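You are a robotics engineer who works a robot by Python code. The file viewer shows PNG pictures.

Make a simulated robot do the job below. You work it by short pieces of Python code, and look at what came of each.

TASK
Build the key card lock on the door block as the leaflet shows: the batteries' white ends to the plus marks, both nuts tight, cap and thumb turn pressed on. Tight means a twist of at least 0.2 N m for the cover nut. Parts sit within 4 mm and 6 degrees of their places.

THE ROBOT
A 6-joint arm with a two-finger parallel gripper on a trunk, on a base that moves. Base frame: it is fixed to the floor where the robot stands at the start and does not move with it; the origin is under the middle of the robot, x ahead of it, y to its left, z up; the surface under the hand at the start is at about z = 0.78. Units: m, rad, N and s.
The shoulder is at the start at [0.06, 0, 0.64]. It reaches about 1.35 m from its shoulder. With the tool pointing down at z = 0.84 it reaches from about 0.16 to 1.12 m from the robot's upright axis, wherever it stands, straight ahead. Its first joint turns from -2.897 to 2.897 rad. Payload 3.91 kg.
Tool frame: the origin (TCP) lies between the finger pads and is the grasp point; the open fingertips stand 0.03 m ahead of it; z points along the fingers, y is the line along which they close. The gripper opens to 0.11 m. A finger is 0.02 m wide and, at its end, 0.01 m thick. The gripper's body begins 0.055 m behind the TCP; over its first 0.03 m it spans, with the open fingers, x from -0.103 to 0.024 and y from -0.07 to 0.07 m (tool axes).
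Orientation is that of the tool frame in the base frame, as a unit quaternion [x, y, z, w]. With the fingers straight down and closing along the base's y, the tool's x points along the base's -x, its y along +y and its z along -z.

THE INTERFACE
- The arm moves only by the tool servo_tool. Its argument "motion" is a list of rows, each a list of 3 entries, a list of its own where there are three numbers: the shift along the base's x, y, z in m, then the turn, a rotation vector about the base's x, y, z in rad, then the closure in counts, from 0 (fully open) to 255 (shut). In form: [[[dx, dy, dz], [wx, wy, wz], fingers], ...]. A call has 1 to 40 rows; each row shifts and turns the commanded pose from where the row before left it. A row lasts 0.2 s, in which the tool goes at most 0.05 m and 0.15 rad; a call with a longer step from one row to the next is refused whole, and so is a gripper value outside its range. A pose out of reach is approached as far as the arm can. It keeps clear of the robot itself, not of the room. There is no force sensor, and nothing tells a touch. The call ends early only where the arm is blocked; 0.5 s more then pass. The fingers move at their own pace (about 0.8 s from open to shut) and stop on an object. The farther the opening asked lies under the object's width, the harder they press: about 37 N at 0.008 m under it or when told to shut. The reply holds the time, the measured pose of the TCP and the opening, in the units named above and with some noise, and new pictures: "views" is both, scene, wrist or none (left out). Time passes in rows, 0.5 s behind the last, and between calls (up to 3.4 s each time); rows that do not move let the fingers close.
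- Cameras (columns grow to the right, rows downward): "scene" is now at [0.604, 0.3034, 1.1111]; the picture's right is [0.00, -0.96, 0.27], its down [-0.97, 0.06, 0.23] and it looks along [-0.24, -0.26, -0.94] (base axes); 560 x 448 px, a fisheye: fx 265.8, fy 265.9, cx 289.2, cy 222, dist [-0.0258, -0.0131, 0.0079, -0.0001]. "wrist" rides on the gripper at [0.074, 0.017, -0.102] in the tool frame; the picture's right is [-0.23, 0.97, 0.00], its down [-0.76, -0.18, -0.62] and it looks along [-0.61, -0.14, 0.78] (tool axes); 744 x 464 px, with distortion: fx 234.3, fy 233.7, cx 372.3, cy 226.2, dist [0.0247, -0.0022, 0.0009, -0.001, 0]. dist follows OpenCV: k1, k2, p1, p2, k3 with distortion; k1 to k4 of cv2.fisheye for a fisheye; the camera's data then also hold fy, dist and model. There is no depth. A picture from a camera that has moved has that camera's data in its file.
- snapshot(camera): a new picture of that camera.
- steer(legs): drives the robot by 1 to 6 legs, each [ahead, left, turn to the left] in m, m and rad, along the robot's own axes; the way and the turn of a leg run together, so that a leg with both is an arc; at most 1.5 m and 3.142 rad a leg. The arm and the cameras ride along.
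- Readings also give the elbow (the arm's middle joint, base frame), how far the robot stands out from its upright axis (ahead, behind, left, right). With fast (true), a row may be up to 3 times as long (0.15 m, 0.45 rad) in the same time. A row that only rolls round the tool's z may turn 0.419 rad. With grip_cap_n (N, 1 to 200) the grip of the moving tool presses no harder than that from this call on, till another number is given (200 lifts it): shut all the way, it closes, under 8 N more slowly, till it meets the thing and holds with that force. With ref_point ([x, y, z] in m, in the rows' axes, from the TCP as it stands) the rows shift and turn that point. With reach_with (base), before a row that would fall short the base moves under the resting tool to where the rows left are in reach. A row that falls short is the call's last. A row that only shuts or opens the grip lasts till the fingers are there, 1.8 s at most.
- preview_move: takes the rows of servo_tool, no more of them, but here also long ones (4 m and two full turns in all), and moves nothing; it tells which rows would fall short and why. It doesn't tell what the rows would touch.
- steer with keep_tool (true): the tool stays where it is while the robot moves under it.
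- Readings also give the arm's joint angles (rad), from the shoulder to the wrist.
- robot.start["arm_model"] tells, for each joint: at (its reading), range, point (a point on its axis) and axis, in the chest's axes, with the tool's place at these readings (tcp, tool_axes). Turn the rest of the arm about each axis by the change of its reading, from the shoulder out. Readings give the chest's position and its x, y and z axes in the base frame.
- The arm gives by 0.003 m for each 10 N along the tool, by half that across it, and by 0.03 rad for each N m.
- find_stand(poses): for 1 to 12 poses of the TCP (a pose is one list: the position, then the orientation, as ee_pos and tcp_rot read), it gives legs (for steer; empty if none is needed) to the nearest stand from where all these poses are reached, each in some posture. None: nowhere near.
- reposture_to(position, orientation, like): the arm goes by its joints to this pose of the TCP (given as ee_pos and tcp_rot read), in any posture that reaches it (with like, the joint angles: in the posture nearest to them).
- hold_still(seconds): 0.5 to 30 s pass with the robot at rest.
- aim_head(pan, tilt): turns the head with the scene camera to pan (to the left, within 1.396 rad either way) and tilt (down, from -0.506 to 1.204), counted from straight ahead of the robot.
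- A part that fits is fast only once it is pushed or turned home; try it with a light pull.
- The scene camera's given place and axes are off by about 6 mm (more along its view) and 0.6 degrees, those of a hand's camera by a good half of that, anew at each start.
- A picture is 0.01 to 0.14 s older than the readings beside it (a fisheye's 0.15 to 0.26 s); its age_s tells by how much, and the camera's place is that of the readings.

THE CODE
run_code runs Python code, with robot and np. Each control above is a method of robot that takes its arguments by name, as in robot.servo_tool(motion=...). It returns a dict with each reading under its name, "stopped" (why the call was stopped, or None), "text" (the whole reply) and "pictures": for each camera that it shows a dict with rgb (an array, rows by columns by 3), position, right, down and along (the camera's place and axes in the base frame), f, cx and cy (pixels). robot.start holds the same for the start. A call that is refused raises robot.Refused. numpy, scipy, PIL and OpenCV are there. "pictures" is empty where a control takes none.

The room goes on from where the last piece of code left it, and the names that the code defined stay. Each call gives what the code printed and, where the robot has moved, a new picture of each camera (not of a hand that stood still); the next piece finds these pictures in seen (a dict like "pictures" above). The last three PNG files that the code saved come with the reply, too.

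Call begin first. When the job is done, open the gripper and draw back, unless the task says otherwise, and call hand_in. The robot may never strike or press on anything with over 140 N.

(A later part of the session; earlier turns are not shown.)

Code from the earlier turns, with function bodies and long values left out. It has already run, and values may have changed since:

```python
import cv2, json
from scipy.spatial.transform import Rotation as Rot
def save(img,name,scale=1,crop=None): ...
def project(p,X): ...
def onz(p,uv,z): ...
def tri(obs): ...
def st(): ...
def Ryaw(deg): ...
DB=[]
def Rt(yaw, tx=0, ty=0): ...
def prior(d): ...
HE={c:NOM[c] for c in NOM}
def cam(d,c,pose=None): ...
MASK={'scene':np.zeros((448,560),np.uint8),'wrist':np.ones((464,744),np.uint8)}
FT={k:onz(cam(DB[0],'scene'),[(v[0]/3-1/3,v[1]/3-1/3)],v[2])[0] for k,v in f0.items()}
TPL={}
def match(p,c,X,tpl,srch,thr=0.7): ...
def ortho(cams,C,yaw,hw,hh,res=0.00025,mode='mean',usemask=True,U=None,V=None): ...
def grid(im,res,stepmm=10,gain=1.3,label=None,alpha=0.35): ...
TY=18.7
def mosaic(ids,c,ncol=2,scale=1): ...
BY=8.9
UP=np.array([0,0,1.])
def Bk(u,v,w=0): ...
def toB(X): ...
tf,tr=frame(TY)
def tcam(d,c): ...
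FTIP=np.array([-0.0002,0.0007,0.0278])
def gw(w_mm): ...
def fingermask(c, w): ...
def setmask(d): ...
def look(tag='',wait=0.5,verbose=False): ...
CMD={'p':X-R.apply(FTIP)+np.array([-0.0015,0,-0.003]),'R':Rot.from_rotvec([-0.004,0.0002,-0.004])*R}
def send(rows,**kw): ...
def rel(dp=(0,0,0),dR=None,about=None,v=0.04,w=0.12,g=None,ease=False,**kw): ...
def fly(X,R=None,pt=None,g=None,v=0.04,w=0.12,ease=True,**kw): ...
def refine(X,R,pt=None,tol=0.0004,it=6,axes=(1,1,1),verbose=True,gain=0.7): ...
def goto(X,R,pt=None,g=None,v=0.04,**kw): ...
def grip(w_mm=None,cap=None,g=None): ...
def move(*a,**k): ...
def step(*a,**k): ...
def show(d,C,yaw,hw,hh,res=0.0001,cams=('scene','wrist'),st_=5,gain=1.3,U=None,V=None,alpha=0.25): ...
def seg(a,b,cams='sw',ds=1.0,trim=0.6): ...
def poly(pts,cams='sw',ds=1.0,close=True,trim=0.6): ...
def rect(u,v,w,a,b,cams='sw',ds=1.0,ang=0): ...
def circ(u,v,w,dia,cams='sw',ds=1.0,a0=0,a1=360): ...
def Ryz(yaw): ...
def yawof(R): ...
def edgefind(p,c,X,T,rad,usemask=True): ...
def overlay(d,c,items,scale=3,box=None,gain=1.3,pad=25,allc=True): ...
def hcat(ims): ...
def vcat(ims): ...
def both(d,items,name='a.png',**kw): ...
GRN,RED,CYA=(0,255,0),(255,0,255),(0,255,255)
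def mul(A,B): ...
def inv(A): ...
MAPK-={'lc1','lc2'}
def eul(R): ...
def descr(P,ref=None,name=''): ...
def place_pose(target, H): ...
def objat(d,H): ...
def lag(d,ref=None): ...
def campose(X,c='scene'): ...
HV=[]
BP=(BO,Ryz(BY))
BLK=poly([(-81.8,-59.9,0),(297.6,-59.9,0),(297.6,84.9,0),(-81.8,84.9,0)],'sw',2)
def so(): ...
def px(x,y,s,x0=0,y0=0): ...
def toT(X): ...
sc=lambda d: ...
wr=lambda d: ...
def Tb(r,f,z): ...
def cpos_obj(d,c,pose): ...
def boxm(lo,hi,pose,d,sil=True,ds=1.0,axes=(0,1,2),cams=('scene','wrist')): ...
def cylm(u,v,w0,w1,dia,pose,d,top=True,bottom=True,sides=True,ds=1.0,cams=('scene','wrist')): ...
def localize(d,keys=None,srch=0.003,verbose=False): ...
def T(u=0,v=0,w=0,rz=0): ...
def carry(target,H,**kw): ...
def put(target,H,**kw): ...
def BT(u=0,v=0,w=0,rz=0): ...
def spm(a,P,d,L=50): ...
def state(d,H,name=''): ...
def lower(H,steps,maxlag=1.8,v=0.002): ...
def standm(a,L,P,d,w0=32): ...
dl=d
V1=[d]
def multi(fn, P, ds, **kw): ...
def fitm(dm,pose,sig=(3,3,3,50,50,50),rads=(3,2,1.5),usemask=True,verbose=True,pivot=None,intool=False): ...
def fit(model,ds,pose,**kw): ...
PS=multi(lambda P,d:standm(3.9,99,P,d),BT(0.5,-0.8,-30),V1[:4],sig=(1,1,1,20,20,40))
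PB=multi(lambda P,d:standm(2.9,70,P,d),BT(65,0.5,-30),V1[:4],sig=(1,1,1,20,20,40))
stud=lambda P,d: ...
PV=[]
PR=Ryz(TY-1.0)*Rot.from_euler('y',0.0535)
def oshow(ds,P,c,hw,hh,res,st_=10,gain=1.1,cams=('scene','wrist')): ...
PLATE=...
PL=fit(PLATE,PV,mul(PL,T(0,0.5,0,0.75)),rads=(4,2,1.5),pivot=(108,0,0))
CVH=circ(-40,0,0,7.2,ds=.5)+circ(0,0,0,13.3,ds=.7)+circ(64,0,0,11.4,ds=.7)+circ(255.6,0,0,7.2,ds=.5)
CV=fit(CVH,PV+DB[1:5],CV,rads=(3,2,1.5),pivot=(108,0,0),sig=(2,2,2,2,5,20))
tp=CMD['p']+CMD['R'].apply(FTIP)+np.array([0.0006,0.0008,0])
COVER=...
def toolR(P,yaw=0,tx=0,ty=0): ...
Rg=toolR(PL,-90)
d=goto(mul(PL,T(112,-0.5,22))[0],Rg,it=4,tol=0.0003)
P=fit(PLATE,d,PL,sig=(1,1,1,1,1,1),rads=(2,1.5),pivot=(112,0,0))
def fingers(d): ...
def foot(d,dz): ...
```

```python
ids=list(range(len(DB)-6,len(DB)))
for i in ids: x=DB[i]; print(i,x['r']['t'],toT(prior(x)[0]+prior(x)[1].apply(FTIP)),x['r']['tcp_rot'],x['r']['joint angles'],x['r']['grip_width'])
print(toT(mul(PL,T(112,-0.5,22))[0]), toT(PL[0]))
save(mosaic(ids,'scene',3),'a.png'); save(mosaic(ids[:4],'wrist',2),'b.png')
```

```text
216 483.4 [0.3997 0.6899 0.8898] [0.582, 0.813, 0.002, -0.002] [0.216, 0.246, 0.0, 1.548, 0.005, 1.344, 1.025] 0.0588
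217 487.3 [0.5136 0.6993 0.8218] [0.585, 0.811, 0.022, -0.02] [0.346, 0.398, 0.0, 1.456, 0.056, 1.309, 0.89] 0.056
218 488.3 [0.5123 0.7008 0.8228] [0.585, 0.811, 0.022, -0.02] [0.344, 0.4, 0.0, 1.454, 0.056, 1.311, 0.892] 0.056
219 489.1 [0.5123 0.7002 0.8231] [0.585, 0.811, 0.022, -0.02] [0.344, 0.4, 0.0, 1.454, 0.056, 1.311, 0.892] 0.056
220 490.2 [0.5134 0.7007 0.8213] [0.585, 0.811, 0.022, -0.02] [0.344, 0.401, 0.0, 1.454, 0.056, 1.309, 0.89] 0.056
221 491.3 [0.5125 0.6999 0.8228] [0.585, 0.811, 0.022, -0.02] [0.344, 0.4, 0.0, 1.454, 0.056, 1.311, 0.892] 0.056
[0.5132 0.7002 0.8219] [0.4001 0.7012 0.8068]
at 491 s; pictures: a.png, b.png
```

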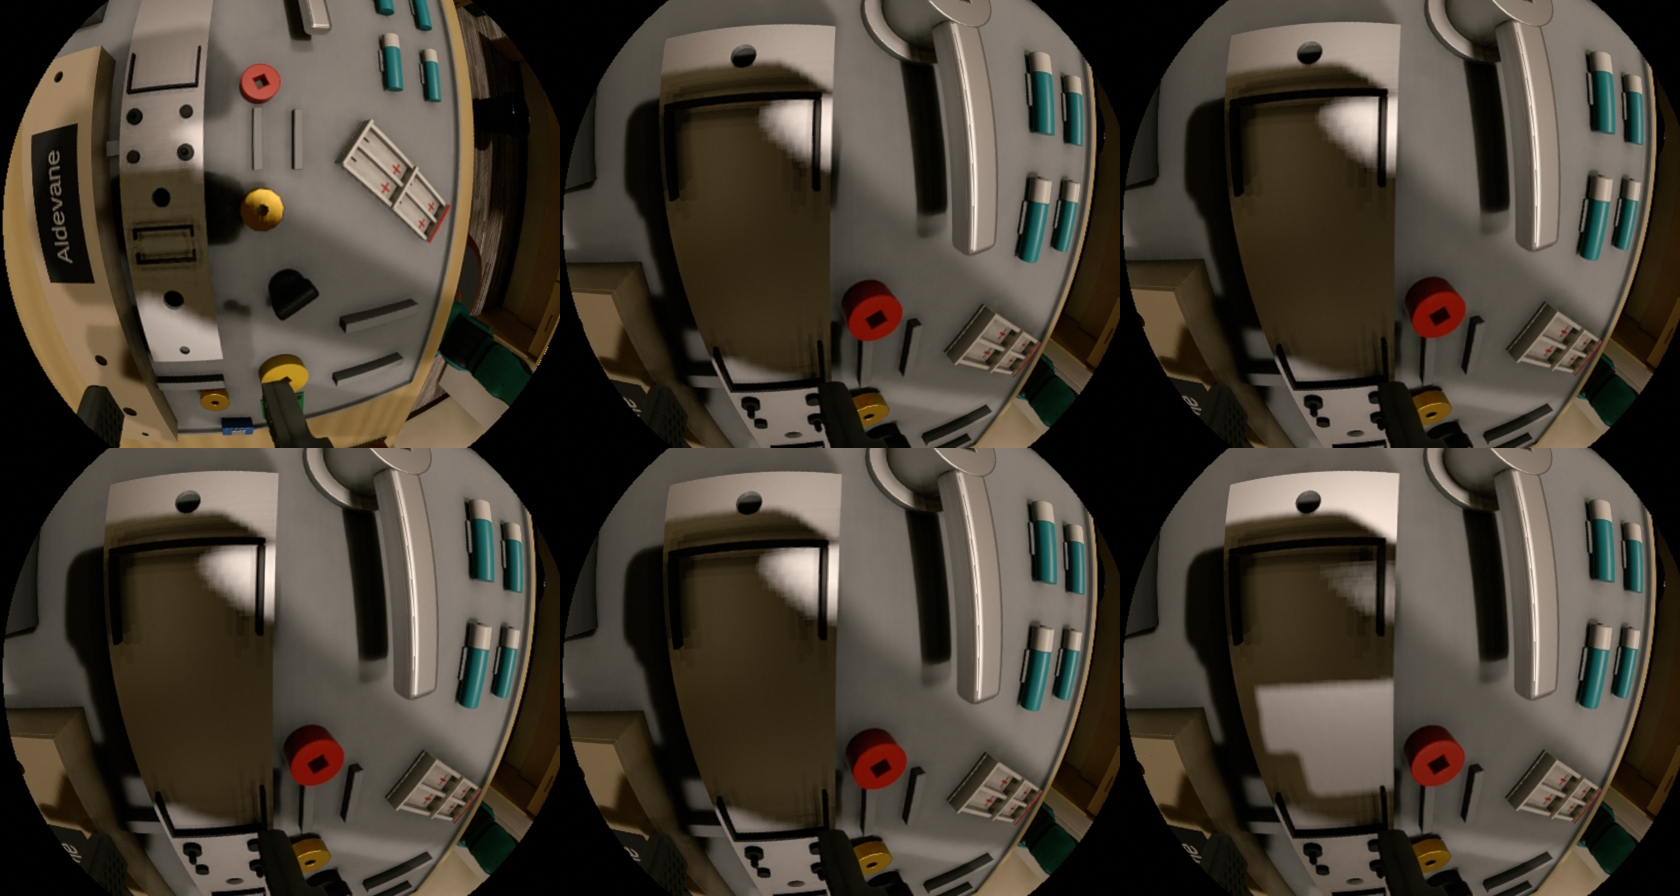

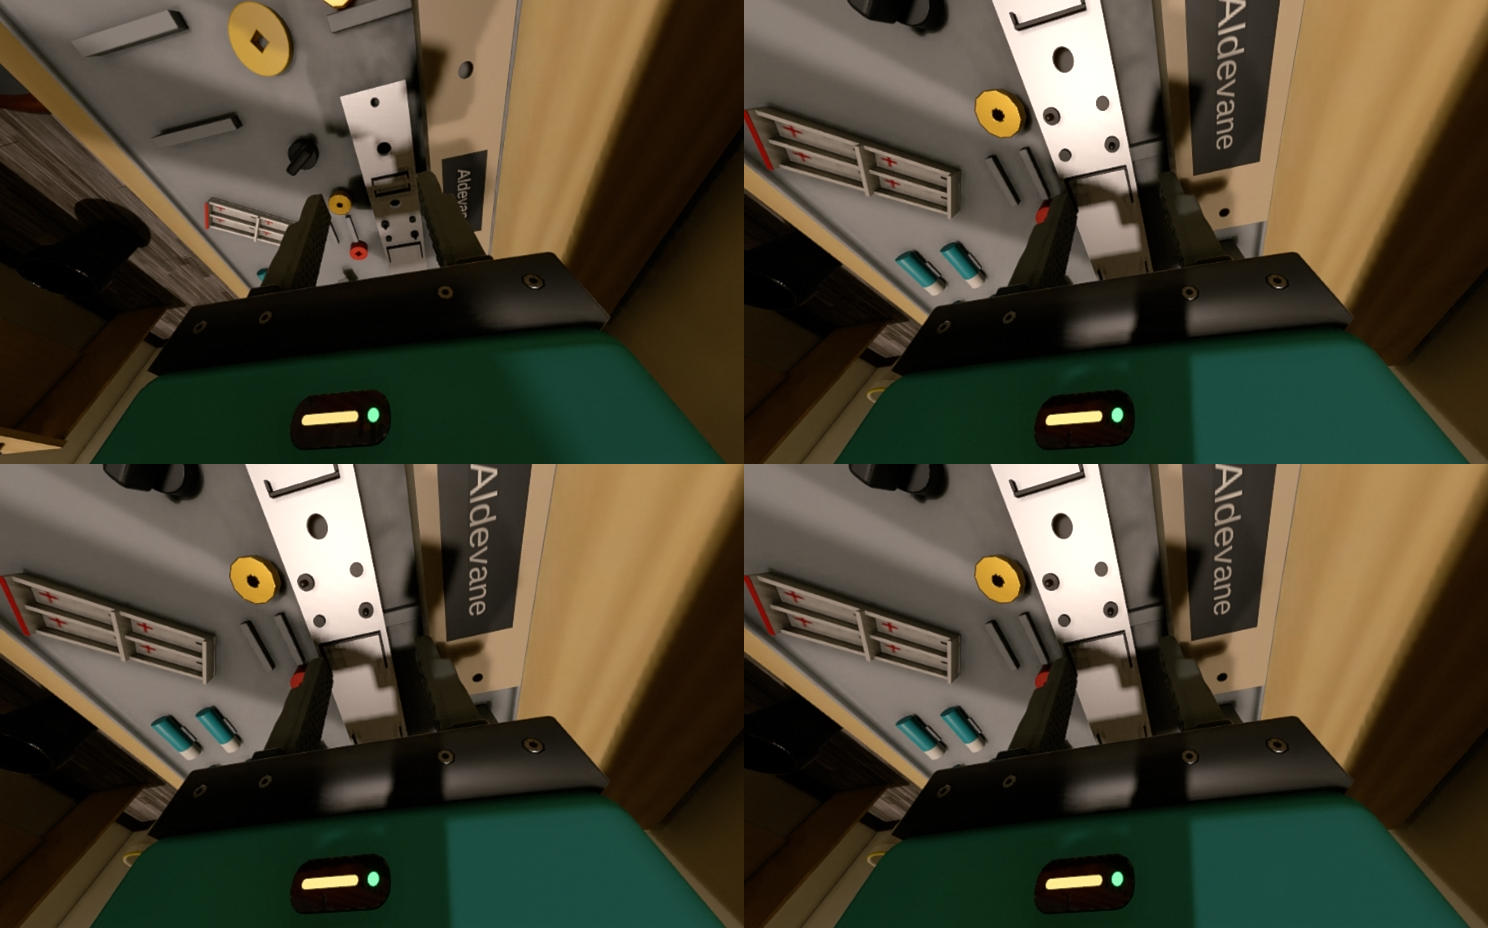

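```python
for k in [k for k in MAPK if k[:2] in('pl','br')]: MAPK.discard(k)
localize(d,verbose=True)
hb=tri([(wr(d),(317,61)),(sc(d),(235,433))]); print(hb,toT(hb[0]))
hr=onz(sc(d),[(188,54)],0.798)[0]; print(toT(hr))
dd=hr-hb[0]; yw=np.degrees(np.arctan2(dd[0],-dd[1])); print(yw,np.linalg.norm(dd))
P0_=mul((hb[0],Ryz(yw)*Rot.from_euler('y',0.03)),T(-64,0,0))
P=fit(PLATE,DB[-3:],P0_,sig=(5,5,5,10,50,50),rads=(12,8,4,2,1.5),pivot=(64,0,0)); descr(P); print([toT(mul(P,T(u,0,0))[0]) for u in(-50,108,266)])
both(d,[(PLATE,P,GRN),(COVER,CV,CYA)])
```

```text
loc 4 dev [-0.3615  0.9482 -0.2024  0.1102  0.0714 -0.2295] cost 28.5
(array([ 0.7909, -0.1924,  0.7977]), [array([-0.4,  0. ]), array([-0.4, -0. ])]) [0.4358 0.6875 0.7977]
[0.6295 0.6868 0.798 ]
18.495553795704865 0.19368361191678943
fit n 1468 med 0.34 inl 0.81 dx [  0.09   0.48  -0.36  -9.41 -85.46  -8.16] sd [0.04 0.03 0.07 2.84 0.64 0.23]
 [ 0.7716 -0.1316  0.7938] yaw 18.02 up [ -8.3  55.6 998.4]
[array([0.3221, 0.6893, 0.7911]), array([0.4798, 0.6875, 0.7998]), array([0.6376, 0.6857, 0.8086])]
at 491 s; pictures: a.png
```

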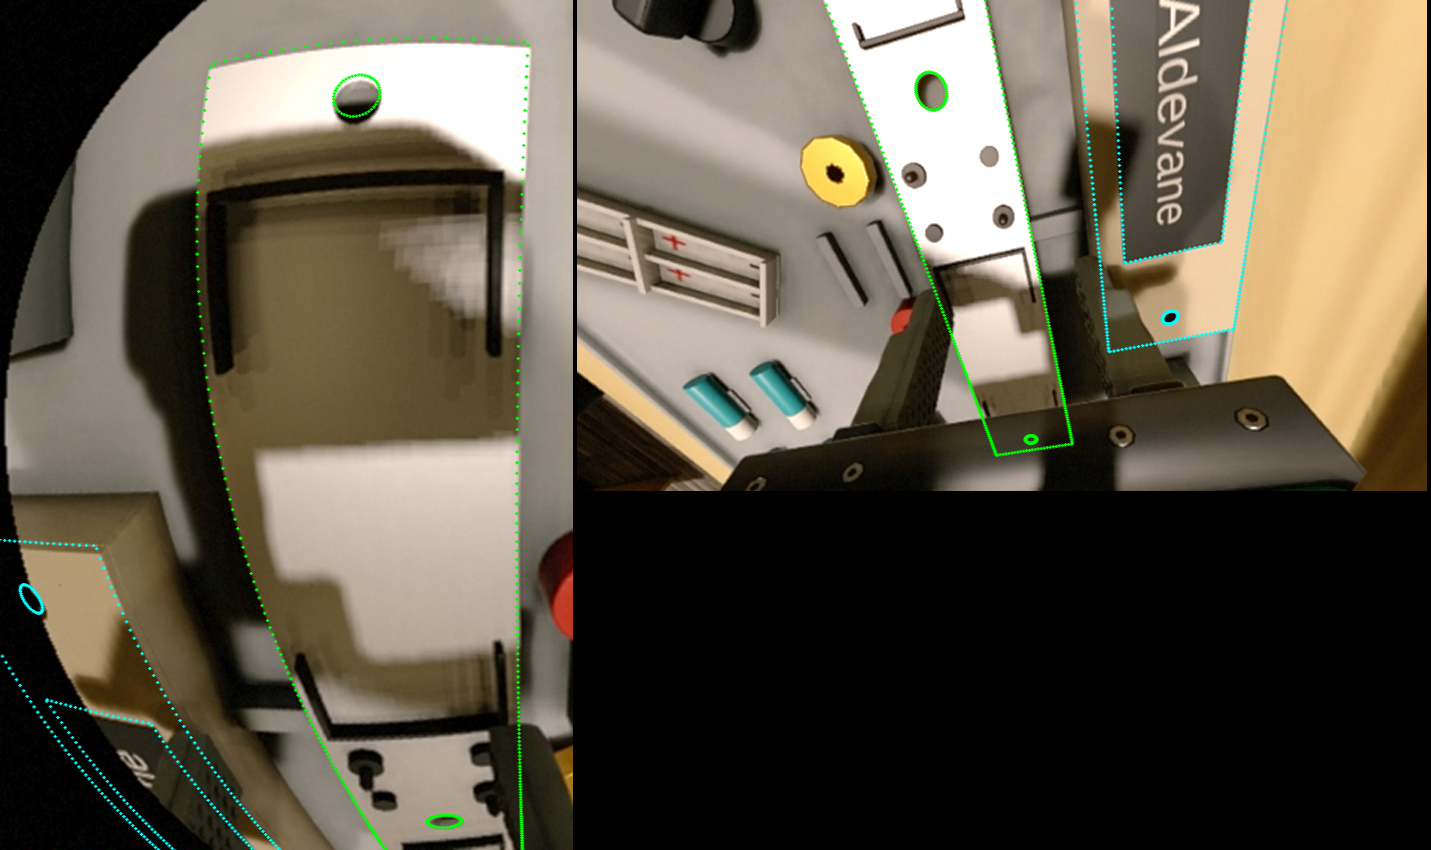

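```python
PL=P
rel([0,0,0.06],v=0.02,ease=True)
PV=[look()]
for (r_,f_,z,R) in [(0.40,0.69,0.89,Ryaw(TY-90)),(0.46,0.58,0.96,Ryaw(TY))]:
    PV.append(goto(Tb(r_,f_,z),R,it=0))
P=fit(PLATE,PV,PL,rads=(4,2,1.5),pivot=(108,0,0)); descr(P,PL); PL=P; print([toT(mul(P,T(u,0,0))[0]) for u in(-50,108,266)])
d=PV[-1]
for k in sorted(MAPK):
    m=match(sc(d),'scene',FT[k],TPL[k],0.004); print(k,None if m is None else ((m[2]-FT[k])*1000).round(1)[:2],end='; ')
save(overlay(d,'scene',[(PLATE,PL,GRN),(COVER,CV,CYA)],3,(0,0,560,380)),'a.png')
```

```text
it 0 err mm [-1.79  2.75  2.06] mrad [ 0.8 -0.7 -2.5] cmd-meas [ 1.8 -2.7 -2.1] nloc 16 w 0.056
it 0 err mm [0.73 1.44 0.96] mrad [11.3 -1.3 -4.2] cmd-meas [-0.7 -1.1 -0.9] nloc 21 w 0.056
fit n 2747 med 0.23 inl 0.86 dx [ 0.09 -0.04  0.23 23.73 -2.12  2.09] sd [0.03 0.02 0.05 3.35 0.5  0.16]
 pos mm [ 0.1  -0.26 -0.  ] rot mrad [23.7 -2.1  2.1]
[array([0.3222, 0.6889, 0.791 ]), array([0.4799, 0.6874, 0.8001]), array([0.6376, 0.686 , 0.8091])]
blue None; chip [-0.1 -0.4]; cv1 None; cv2 None; cv3 [ 0.1 -0.1]; cv4 [ 0. -0.]; lev [-0.1 -0.1]; n1 [-0.   0.1]; n2 [-0.1  0.2]; p1 [1.9 0.1]; p2 [1.3 0. ]; p3 [1.3 0.3]; p4 [ 1.5 -0. ]; red [-0.1  0.2]; txt [0.1 0.1]; yd [-0.  0.];
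at 502 s; pictures: scene, wrist, a.png
```

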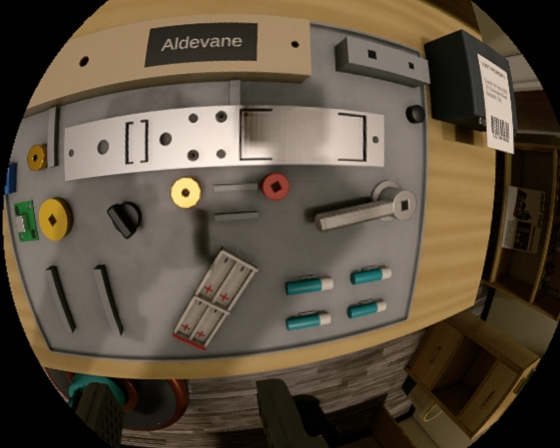

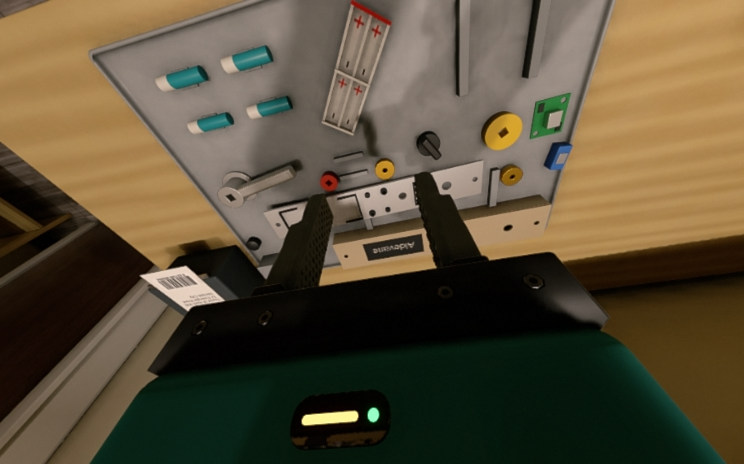

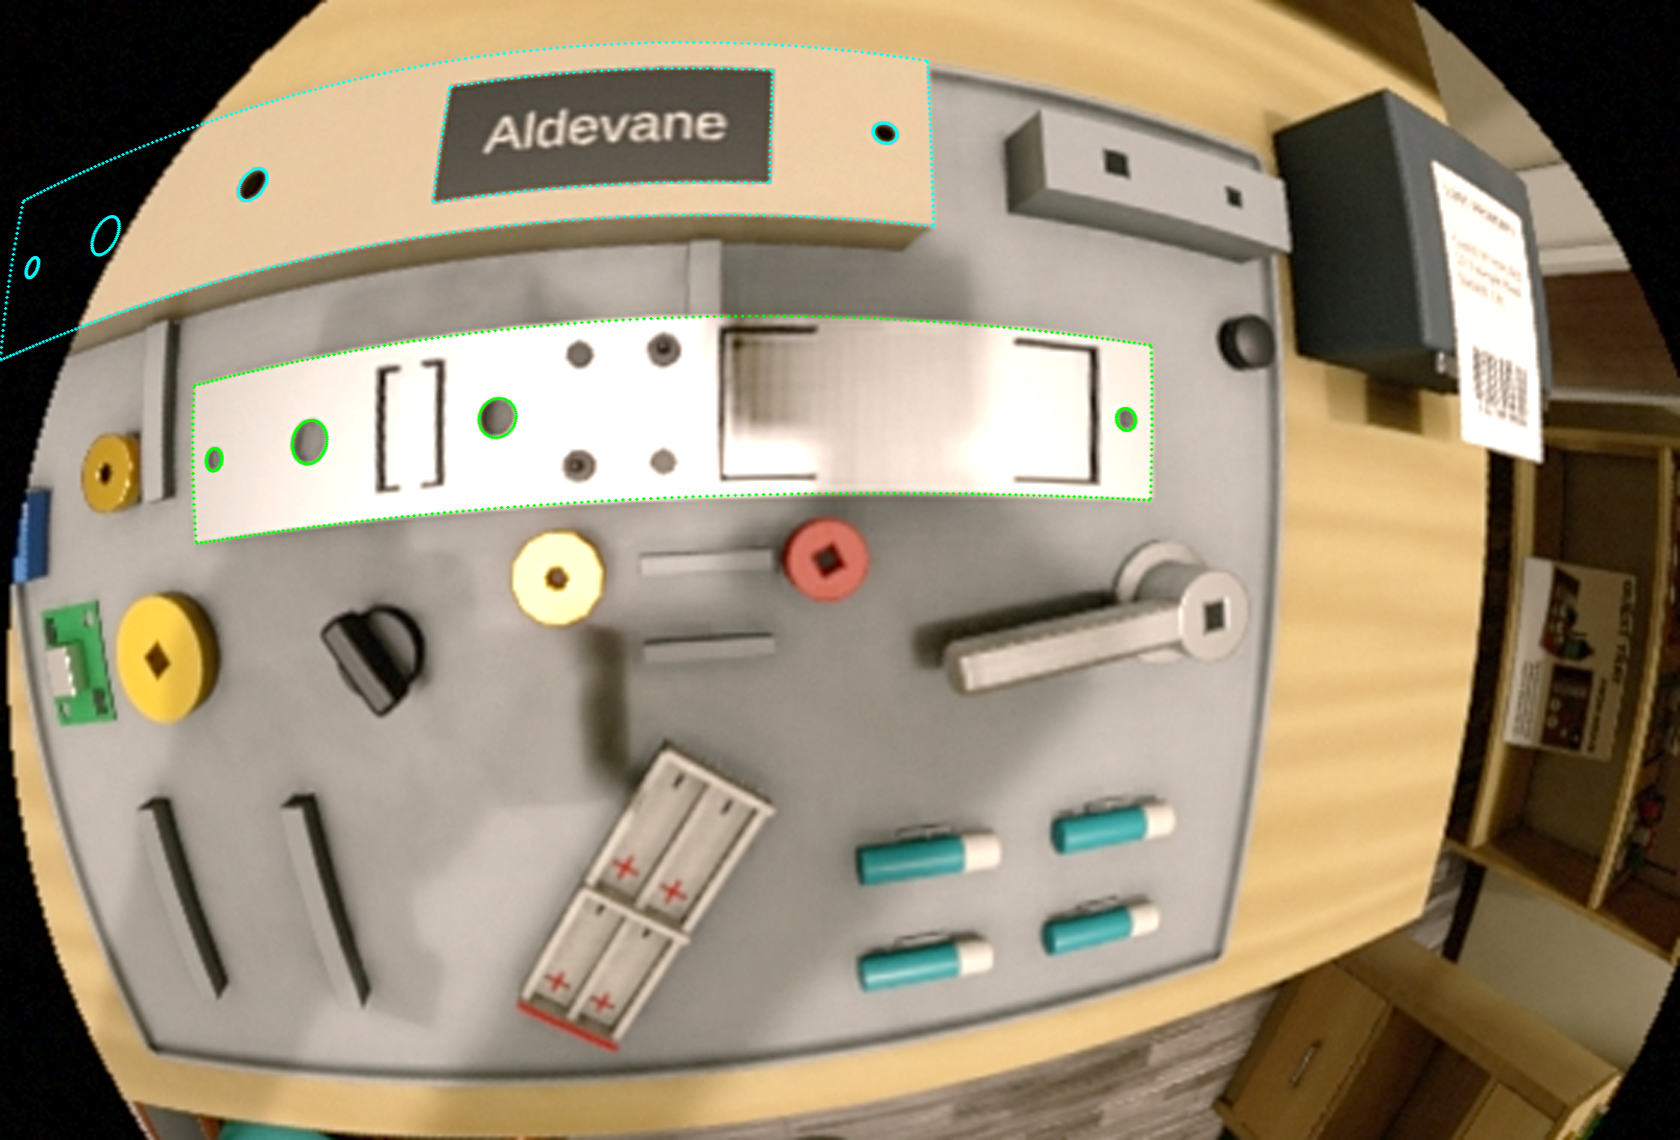

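```python
for k in('p1','p2','p3','p4'): MAPK.discard(k)
c=mul(PL,T(108,0,0))[0]; ax=PL[1].apply([1,0,0]); vv=np.cross(UP,ax); vv/=np.linalg.norm(vv)
Rm=Rot.from_matrix(np.array([ax,vv,np.cross(ax,vv)]).T); PL=mul((c,Rm),T(-108,0,0)); descr(PL)
Rg=toolR(PL,-90)
grip(59)
fly(mul(PL,T(105,1.2,70))[0],Rg)
d=goto(mul(PL,T(105,1.2,15))[0],Rg,it=3,v=0.02)
P=fit(PLATE,d,PL,sig=(1,1,1,1,1,1),rads=(3,2,1.5),pivot=(112,0,0)); descr(P,PL)
both(d,[(PLATE,PL,GRN),(COVER,CV,CYA),foot(d,21)])
```

```text
[ 0.7714 -0.1317  0.7938] yaw 18.17 up [-18.   54.7 998.3]
it 3 err mm [-0.31 -0.08  0.61] mrad [-0.9 -3.3  1.7] cmd-meas [-0.2 -1.2 -0.6] nloc 2 w 0.0587
fit n 488 med 0.22 inl 0.92 dx [ 0.59  0.35 -0.57 -0.11  0.63 -0.81] sd [0.08 0.02 0.07 0.98 0.78 0.32]
 pos mm [ 0.59  0.44 -0.5 ] rot mrad [-0.1  0.6 -0.8]
at 514 s; pictures: scene, wrist, a.png
```

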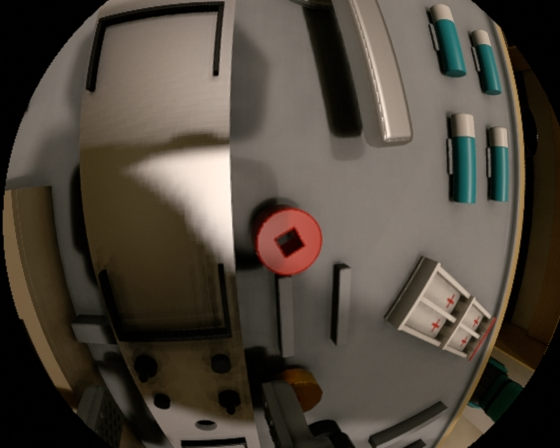

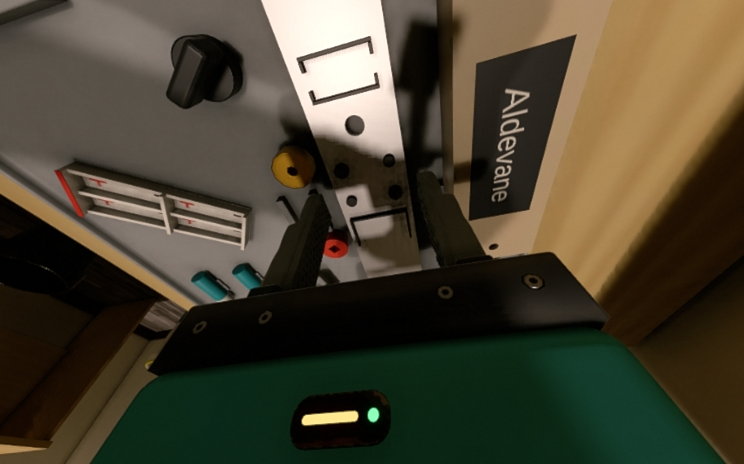

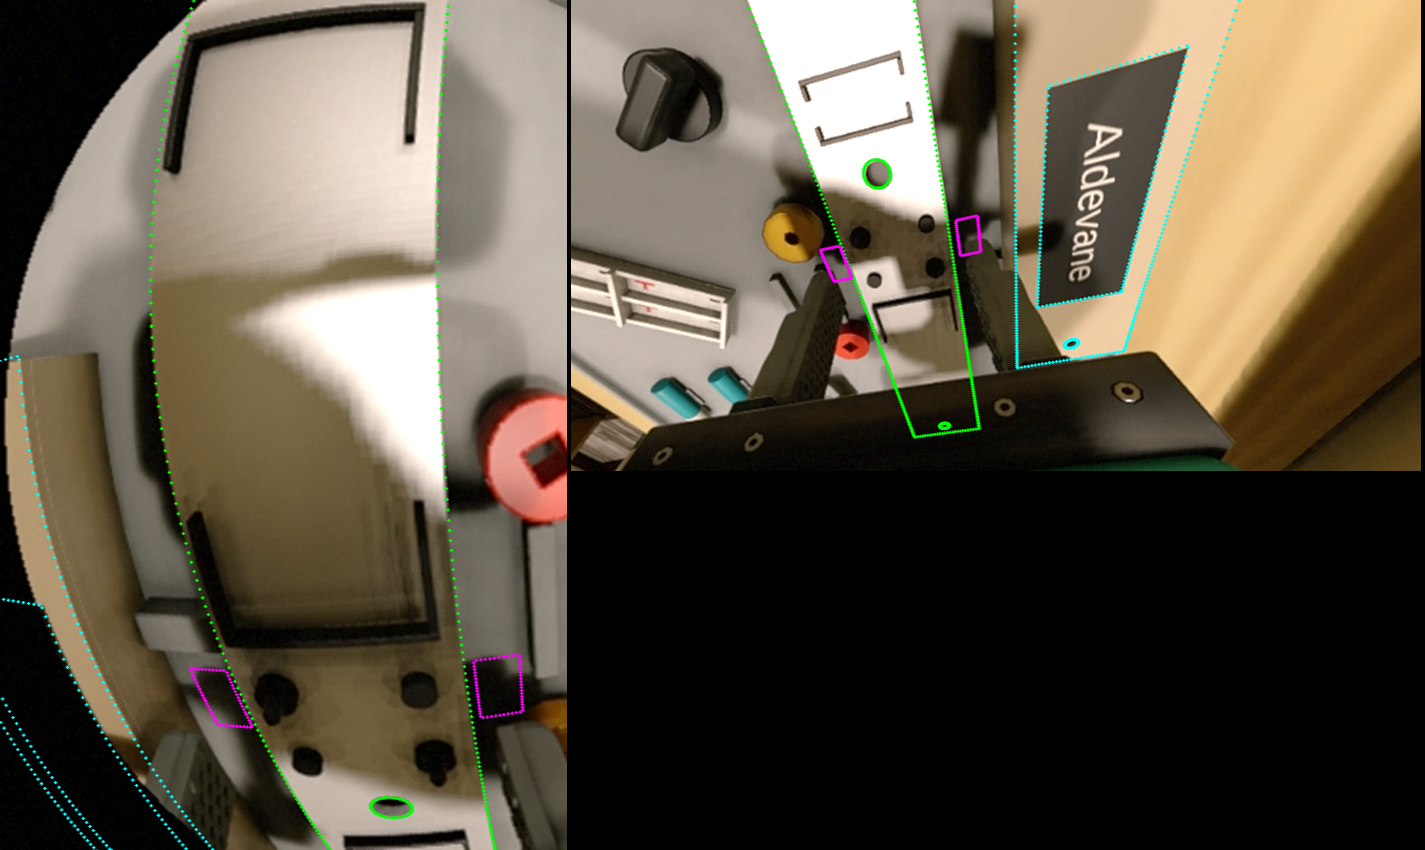

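```python
d=goto(mul(PL,T(106,1.0,-6))[0],Rg,it=2,v=0.008); print(lag(d))
print(grip(g=255)); d=look(); P=fit(PLATE,d,PL,sig=(1,1,1,3,3,20),rads=(6,3,2,1.5),pivot=(108,0,0)); descr(P,PL); Hp=mul(inv(d['pose']),P)
rel([0,0,0.02],v=0.005); d=look(); print(d['r']['grip_width'])
H2=fit(PLATE,d,Hp,sig=(1,1,1,3,30,10),rads=(6,3,2,1.5),pivot=(108,0,0),intool=True); descr(H2,Hp,'slip'); Hp=H2
rel([0,0,0.05],v=0.01)
d=put((Tb(0.36,0.66,0.93),Ryz(TY)),Hp,it=0,v=0.02)
H2=fit(PLATE,d,Hp,sig=(1,1,1,3,30,10),rads=(4,2,1.5),pivot=(108,0,0),intool=True); descr(H2,Hp,'slip'); Hp=H2
both(d,[(PLATE,objat(d,Hp),GRN)])
```

```text
it 2 err mm [-0.38  0.26 -0.24] mrad [-0.3 -3.3  0. ] cmd-meas [ 0.3 -1.6 -0.3] nloc 2 w 0.0587
(array([ 1.6315, -0.0417, -0.3308]), array([-3.1931,  0.8187, -0.0178]))
0.0511
fit n 276 med 0.18 inl 0.98 dx [ 0.63  0.37 -0.62  0.27  0.32 -2.38] sd [0.09 0.03 0.09 2.65 1.3  0.4 ]
 pos mm [ 0.63  0.62 -0.59] rot mrad [ 0.3  0.3 -2.4]
0.0511
fit n 271 med 0.19 inl 0.99 dx [ 0.03 -0.    0.02  0.2   0.3  -0.06] sd [0.08 0.03 0.09 2.71 1.47 0.4 ]
slip pos mm [0.03 0.   0.06] rot mrad [ 0.2  0.3 -0.1]
it 0 err mm [-0.52  0.24  0.57] mrad [-5.2 -7.4  1.1] cmd-meas [ 0.6 -0.4 -1.3] nloc 3 w 0.0511
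fit n 272 med 0.2 inl 0.97 dx [ 0.04 -0.01 -0.12 -0.31 -1.01  0.42] sd [0.08 0.03 0.09 2.76 1.47 0.41]
slip pos mm [ 0.04 -0.06 -0.23] rot mrad [-0.3 -1.   0.4]
at 526 s; pictures: scene, wrist, a.png
```

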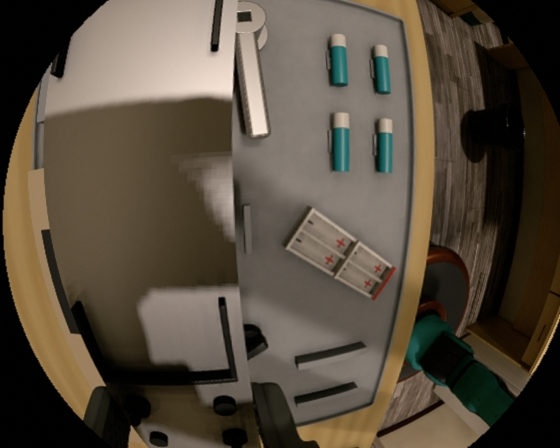

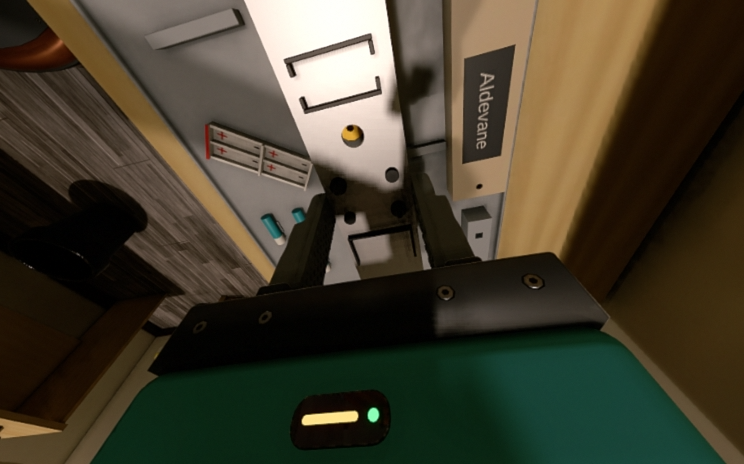

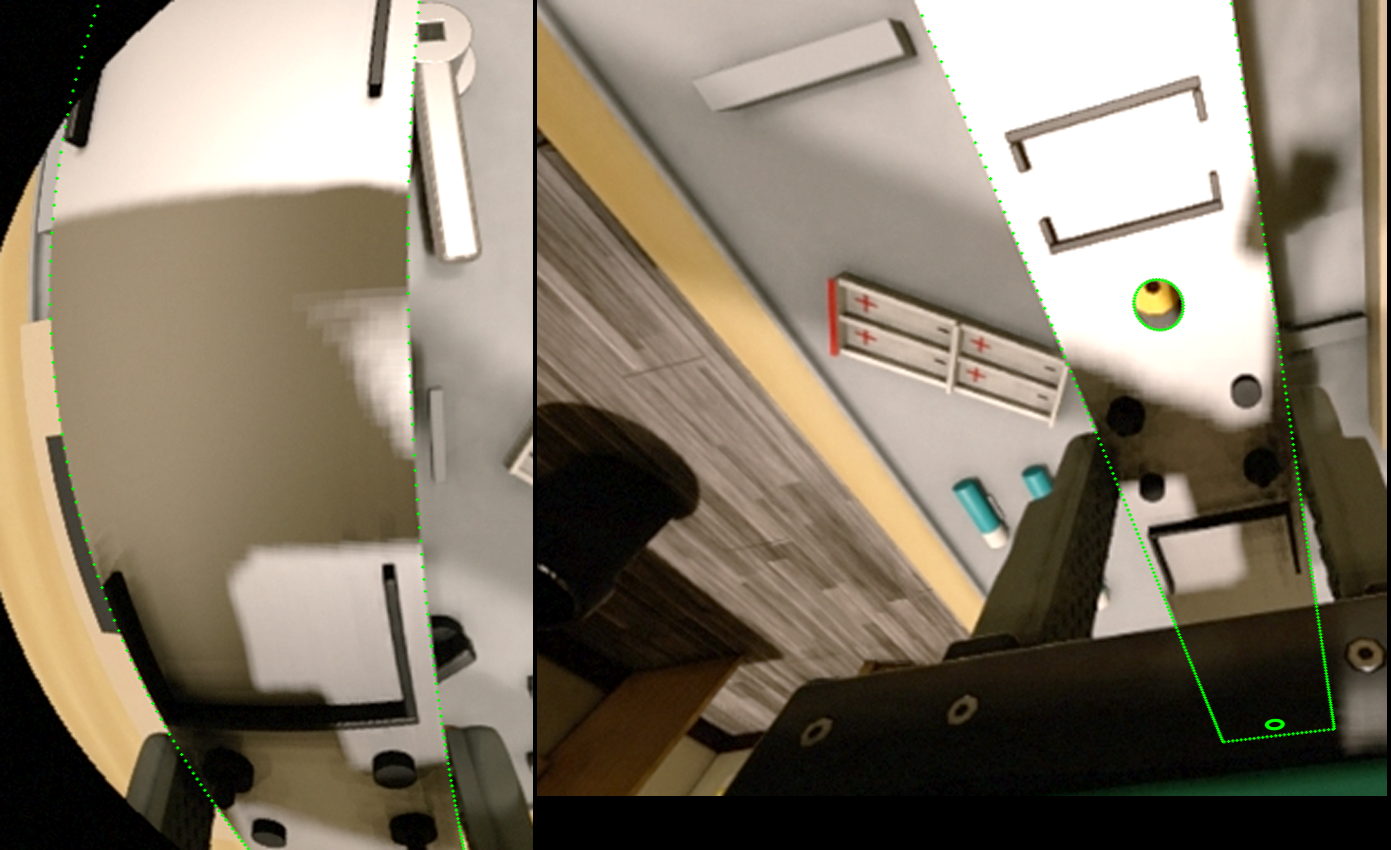

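```python
def orient(X,R,pt,tol=(0.004,0.004,0.002),it=8,amp=0.025,verbose=True):
    tol=np.array(tol)
    for i in range(it+1):
        d=look(); er=(d['pose'][1]*R.inv()).as_rotvec()
        if verbose: print('  orient',(er*1000).round(1))
        bad=np.abs(er)>tol
        if not bad.any() or i==it: break
        exc=np.where(bad,amp,0.0); ab=CMD['R'].apply(pt)
        rel((0,0,0),Rot.from_rotvec(exc),about=ab)
        rel((0,0,0),Rot.from_rotvec(-exc-0.7*er*bad),about=CMD['R'].apply(pt))
    return d
Hm=mul(Hp,T(108,0,0))
carry((np.array([0.62,0.0,0.98]),Ryz(BY)),Hm)
carry(BT(108.2,0,110),Hm)
d=put(BT(108.2,0,86),Hm,it=0,v=0.01); localize(d,verbose=True); state(d,Hm)
X,R,pt=place_pose(BT(108.2,0,86),Hm)
d=orient(X,R,pt); state(d,Hm)
POSTS=[(cylm(-39.8,0.1,0,40,6,BP,d)+cylm(255.7,0.2,0,40,6,BP,d),BP,RED),(standm(3.9,99,PS,d),PS,RED),(standm(2.9,70,PB,d),PB,RED)]
save(hcat([overlay(d,'scene',[(PLATE,objat(d,Hp),GRN),(BLK,BP,CYA)]+POSTS,1.5,(0,0,560,448)),overlay(d,'wrist',[(PLATE,objat(d,Hp),GRN),(BLK,BP,CYA)]+POSTS,2.2,(150,0,600,305))]),'a.png')
```

```text
it 0 err mm [-0.82  0.39 -0.17] mrad [-5.2 -6.2  1.8] cmd-meas [ 1.  -0.5  0.2] nloc -1 w 0.0511
fit n 385 med 0.29 inl 0.88 dx [-0.    0.39  0.22  0.36 -0.75 -0.74] sd [0.4  0.09 0.11 0.68 0.63 0.36]
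 obj [107.69  -0.75  85.83] rot [ 5.4 -6.1  1.8] lag [0.5 0.7 0.2] [-5.4  6.1 -1.8] w 0.0511
  orient [-5.2 -6.3  1.8]
  orient [-0.6  0.1  1.8]
 obj [106.95  -0.46  86.24] rot [-0.2 -0.6  1.8] lag [ 1.2  0.4 -0.2] [-3.6  4.9 -1.9] w 0.0511
at 537 s; pictures: scene, wrist, a.png
```

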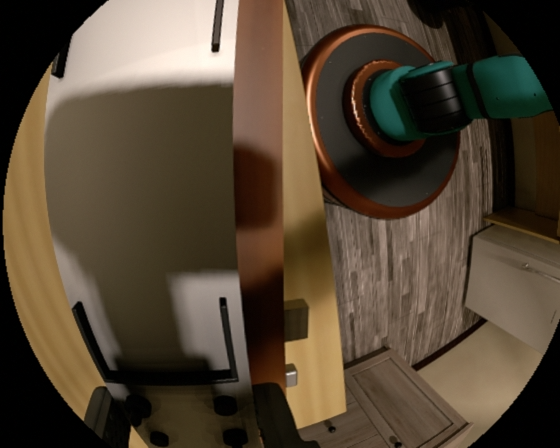

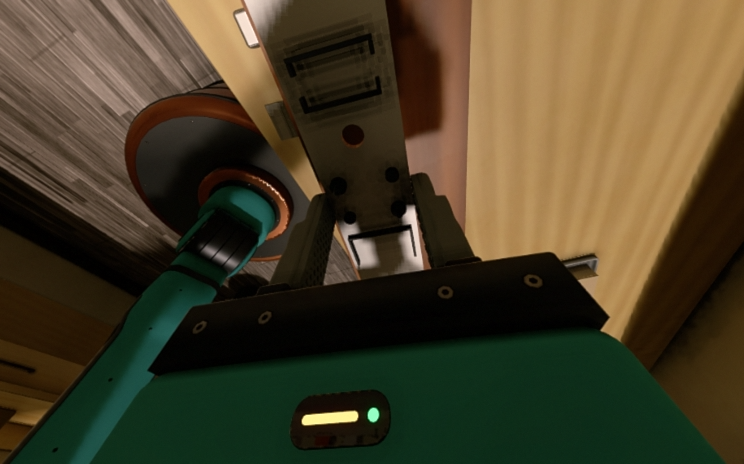

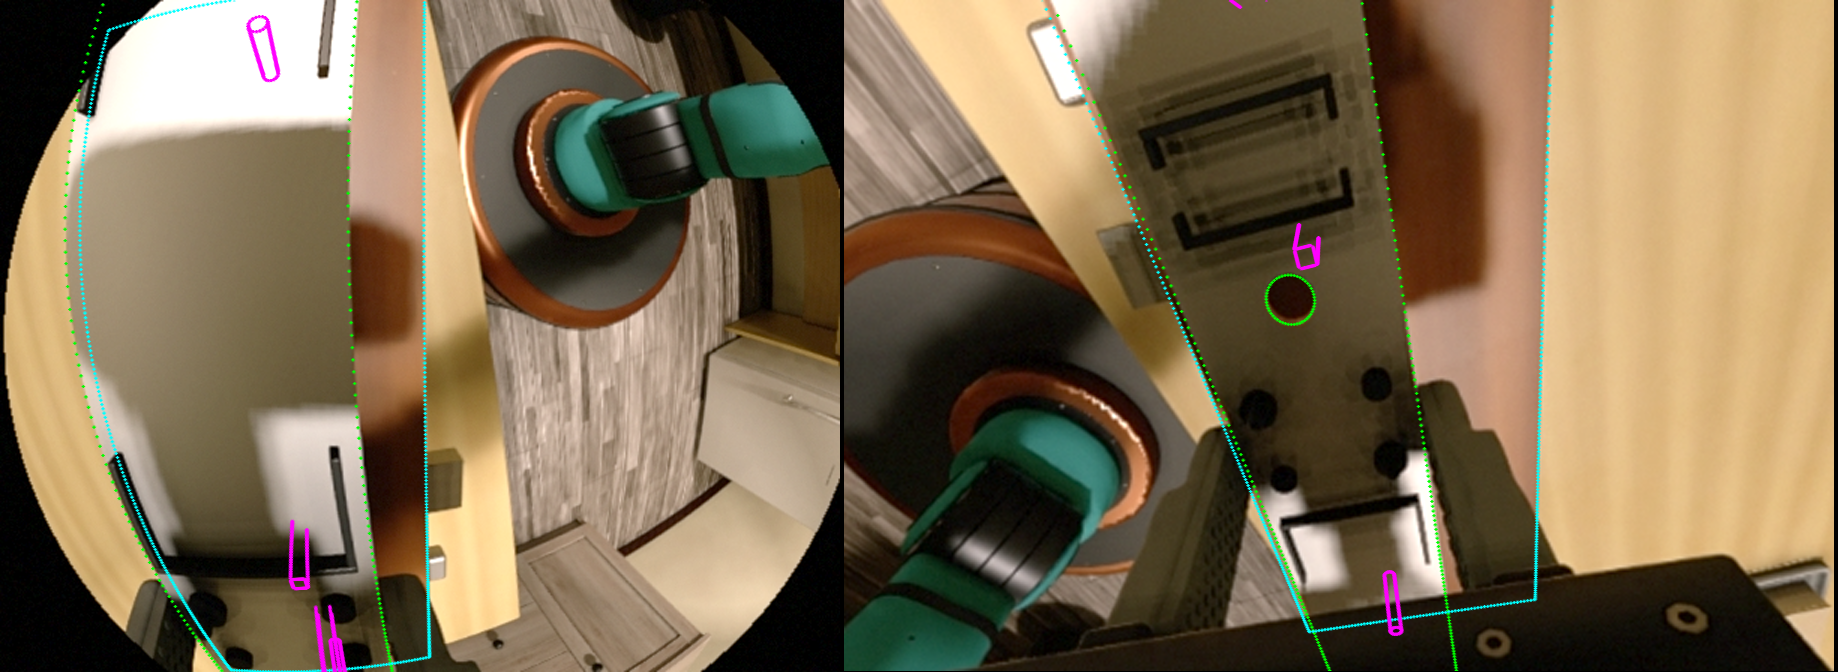

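```python
BOLT=poly([(48.6,-66,-18.3),(48.6,-83,-18.3),(80.6,-83,-18.3),(80.6,-66,-18.3)],close=False,ds=0.5)
Pb=fit(BOLT,V1[1:4]+HV+[DB[i] for i in range(len(DB)) if DB[i] is dl][:0],BP,sig=(1,1,1,1,1,1),rads=(2,1.5),pivot=(64,-75,-18)); descr(Pb,BP)
off=mul(inv(BP),Pb)[0]
BOLT=[dict(m,P=m['P']+off) for m in BOLT]; STATIC=BOLT
OCC={'pts':None,'on':False}
def setmask(d):
    for c in HE:
        MASK[c]=fingermask(c,d['r']['grip_width'])
        if OCC['on'] and OCC['pts'] is not None:
            p=tcam(d,c); X=OCC['pts']; D=X-p['position']; ok=D@p['along']>0.1*np.linalg.norm(D,axis=1)
            uv=np.clip(project(p,X[ok]),-3000,3000); m=np.zeros_like(MASK[c]); cv2.fillConvexPoly(m,cv2.convexHull(np.round(uv).astype(np.int32)),1)
            MASK[c][cv2.dilate(m,np.ones((7,7),np.uint8))>0]=0
_loc1=localize
def localize(d,keys=None,srch=0.003,verbose=False):
    OCC['on']=True
    try: return _loc1(d,keys,srch,verbose)
    finally: OCC['on']=False
def held(H,lo=None,hi=None):
    if H is None: OCC['pts']=None; return
    g=[np.linspace(a,b,n) for a,b,n in zip(lo,hi,(30,8,2))]; X=np.array(np.meshgrid(*g)).reshape(3,-1).T/1000
    OCC['pts']=H[0]+H[1].apply(X)
held(Hp,(-50,-26,-3),(266,26,0))
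localize(d,verbose=True); state(d,Hm)
X,R,pt=place_pose(BT(108.4,0,75.5),Hm)
rel([0,0,-0.0105],v=0.004); d=refine(X,R,pt,tol=0.0003,it=6); state(d,Hm)
def ends(d,H): print('   holes',[(toB(mul(objat(d,H),T(u,0,0))[0])).round(1) for u in(-40,0,255.6)])
ends(d,Hp)
```

```text
fit n 1239 med 0.37 inl 0.8 dx [ 0.58 -0.4   1.28  0.04  0.79  1.19] sd [0.04 0.03 0.06 1.   0.98 0.94]
 pos mm [ 0.51 -0.48  1.33] rot mrad [0.  0.8 1.2]
fit n 484 med 0.21 inl 0.86 dx [ 0.56 -0.23  1.07 -0.22 -0.51 -0.31] sd [0.13 0.09 0.09 0.64 0.62 0.35]
 obj [106.45  -0.45  85.79] rot [ 0.3 -1.3  1.4] lag [1.7 0.4 0.2] [-4.1  5.5 -1.4] w 0.0511
it 6 err mm [ 0.25 -0.42 -0.47] mrad [-1.1 -1.2  1.8] cmd-meas [ 1.2 -1.   0.8] nloc -1 w 0.0511
 obj [108.86   0.18  75.03] rot [ 1.  -1.2  1.8] lag [1.  0.9 0.8] [-4.8  5.5 -1.8] w 0.0511
   holes [array([-39.1,  -0.1,  74.9]), array([ 0.9, -0. , 74.9]), array([256.5,   0.4,  75.2])]
at 545 s; pictures: scene, wrist
```

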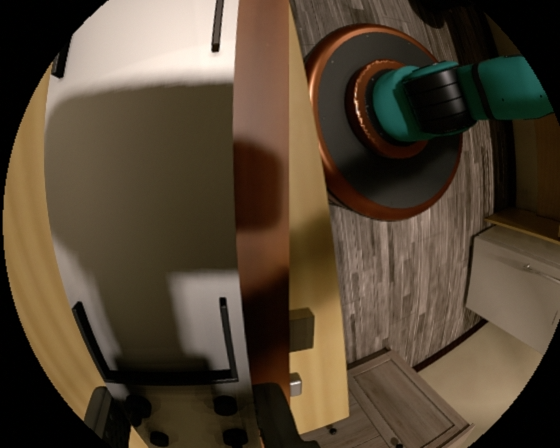

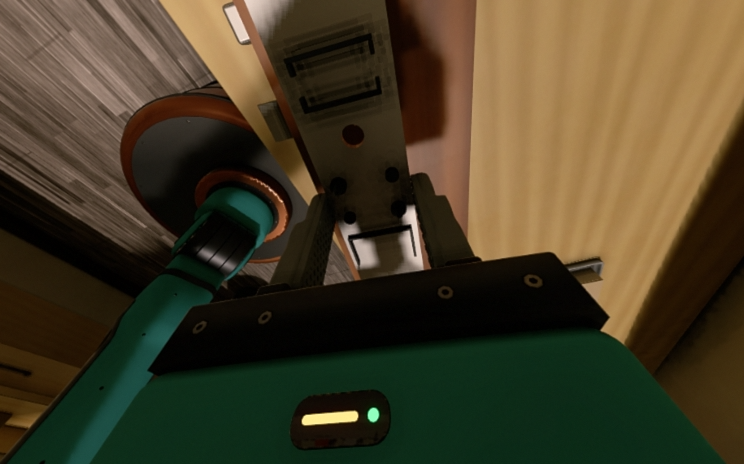

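```python
def chk(d,model,H,pivot,sig=(1,1,1,3,30,10),rads=(5,3,1.5)):
    H2=fit(model,d,H,sig=sig,rads=rads,pivot=pivot,intool=True,verbose=False); Q=mul(inv(mul(H,T(*pivot))),mul(H2,T(*pivot))); print('   slip',(Q[0]*1000).round(2),eul(Q[1])); return Q
for s in (3,3,4,8,10):
    rel([0,0,-s/1000],v=0.002); d=look(); state(d,Hm); ends(d,Hp); Q=chk(d,PLATE,Hp,(108,0,0))
    if np.abs(eul(Q[1])).max()>8: break
both(d,[(PLATE,objat(d,Hp),GRN)]+POSTS)
```

```text
obj [107.42   0.26  72.53] rot [ 1.2 -1.6  1.5] lag [2.4 0.8 0.3] [-5.   5.9 -1.6] w 0.0511
   holes [array([-40.6,   0. ,  72.3]), array([-0.6,  0.1, 72.4]), array([255. ,   0.5,  72.8])]
   slip [-0.27 -0.06  0.02] [ 2.5 -0.1 -1.2]
 obj [107.98   1.35  70.4 ] rot [ 0.9 -1.2  1.9] lag [ 1.9 -0.3 -0.6] [-4.7  5.5 -1.9] w 0.0511
   holes [array([-40. ,   1.1,  70.2]), array([-0. ,  1.2, 70.3]), array([255.6,   1.6,  70.6])]
   slip [-0.29 -0.04  0.17] [ 2.9 -0.9 -1.2]
 obj [107.78   1.43  66.28] rot [ 1.7 -2.2  2.5] lag [ 2.1 -0.3 -0.5] [-5.5  6.4 -2.5] w 0.0511
   holes [array([-40.2,   1.1,  66. ]), array([-0.2,  1.2, 66. ]), array([255.4,   1.8,  66.6])]
   slip [-0.21 -0.08 -0.18] [ 0.3 -1.9 -0.9]
 obj [107.38   1.61  57.88] rot [ 2.4 -2.2  2.6] lag [ 2.5 -0.5 -0.1] [-6.2  6.4 -2.6] w 0.0511
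   holes [array([-40.6,   1.2,  57.6]), array([-0.6,  1.3, 57.6]), array([255. ,   2. ,  58.2])]
   slip [-0.13 -0.08 -0.17] [ 0.4 -1.8 -0.9]
 obj [107.86   1.92  47.88] rot [ 2.2 -1.7  2.6] lag [ 2.  -0.8 -0.1] [-6.   6.  -2.6] w 0.0511
   holes [array([-40.1,   1.5,  47.6]), array([-0.1,  1.6, 47.7]), array([255.5,   2.3,  48.1])]
   slip [-0.07 -0.08 -0.12] [ 0.5 -1.1 -1.1]
at 552 s; pictures: scene, wrist, a.png
```

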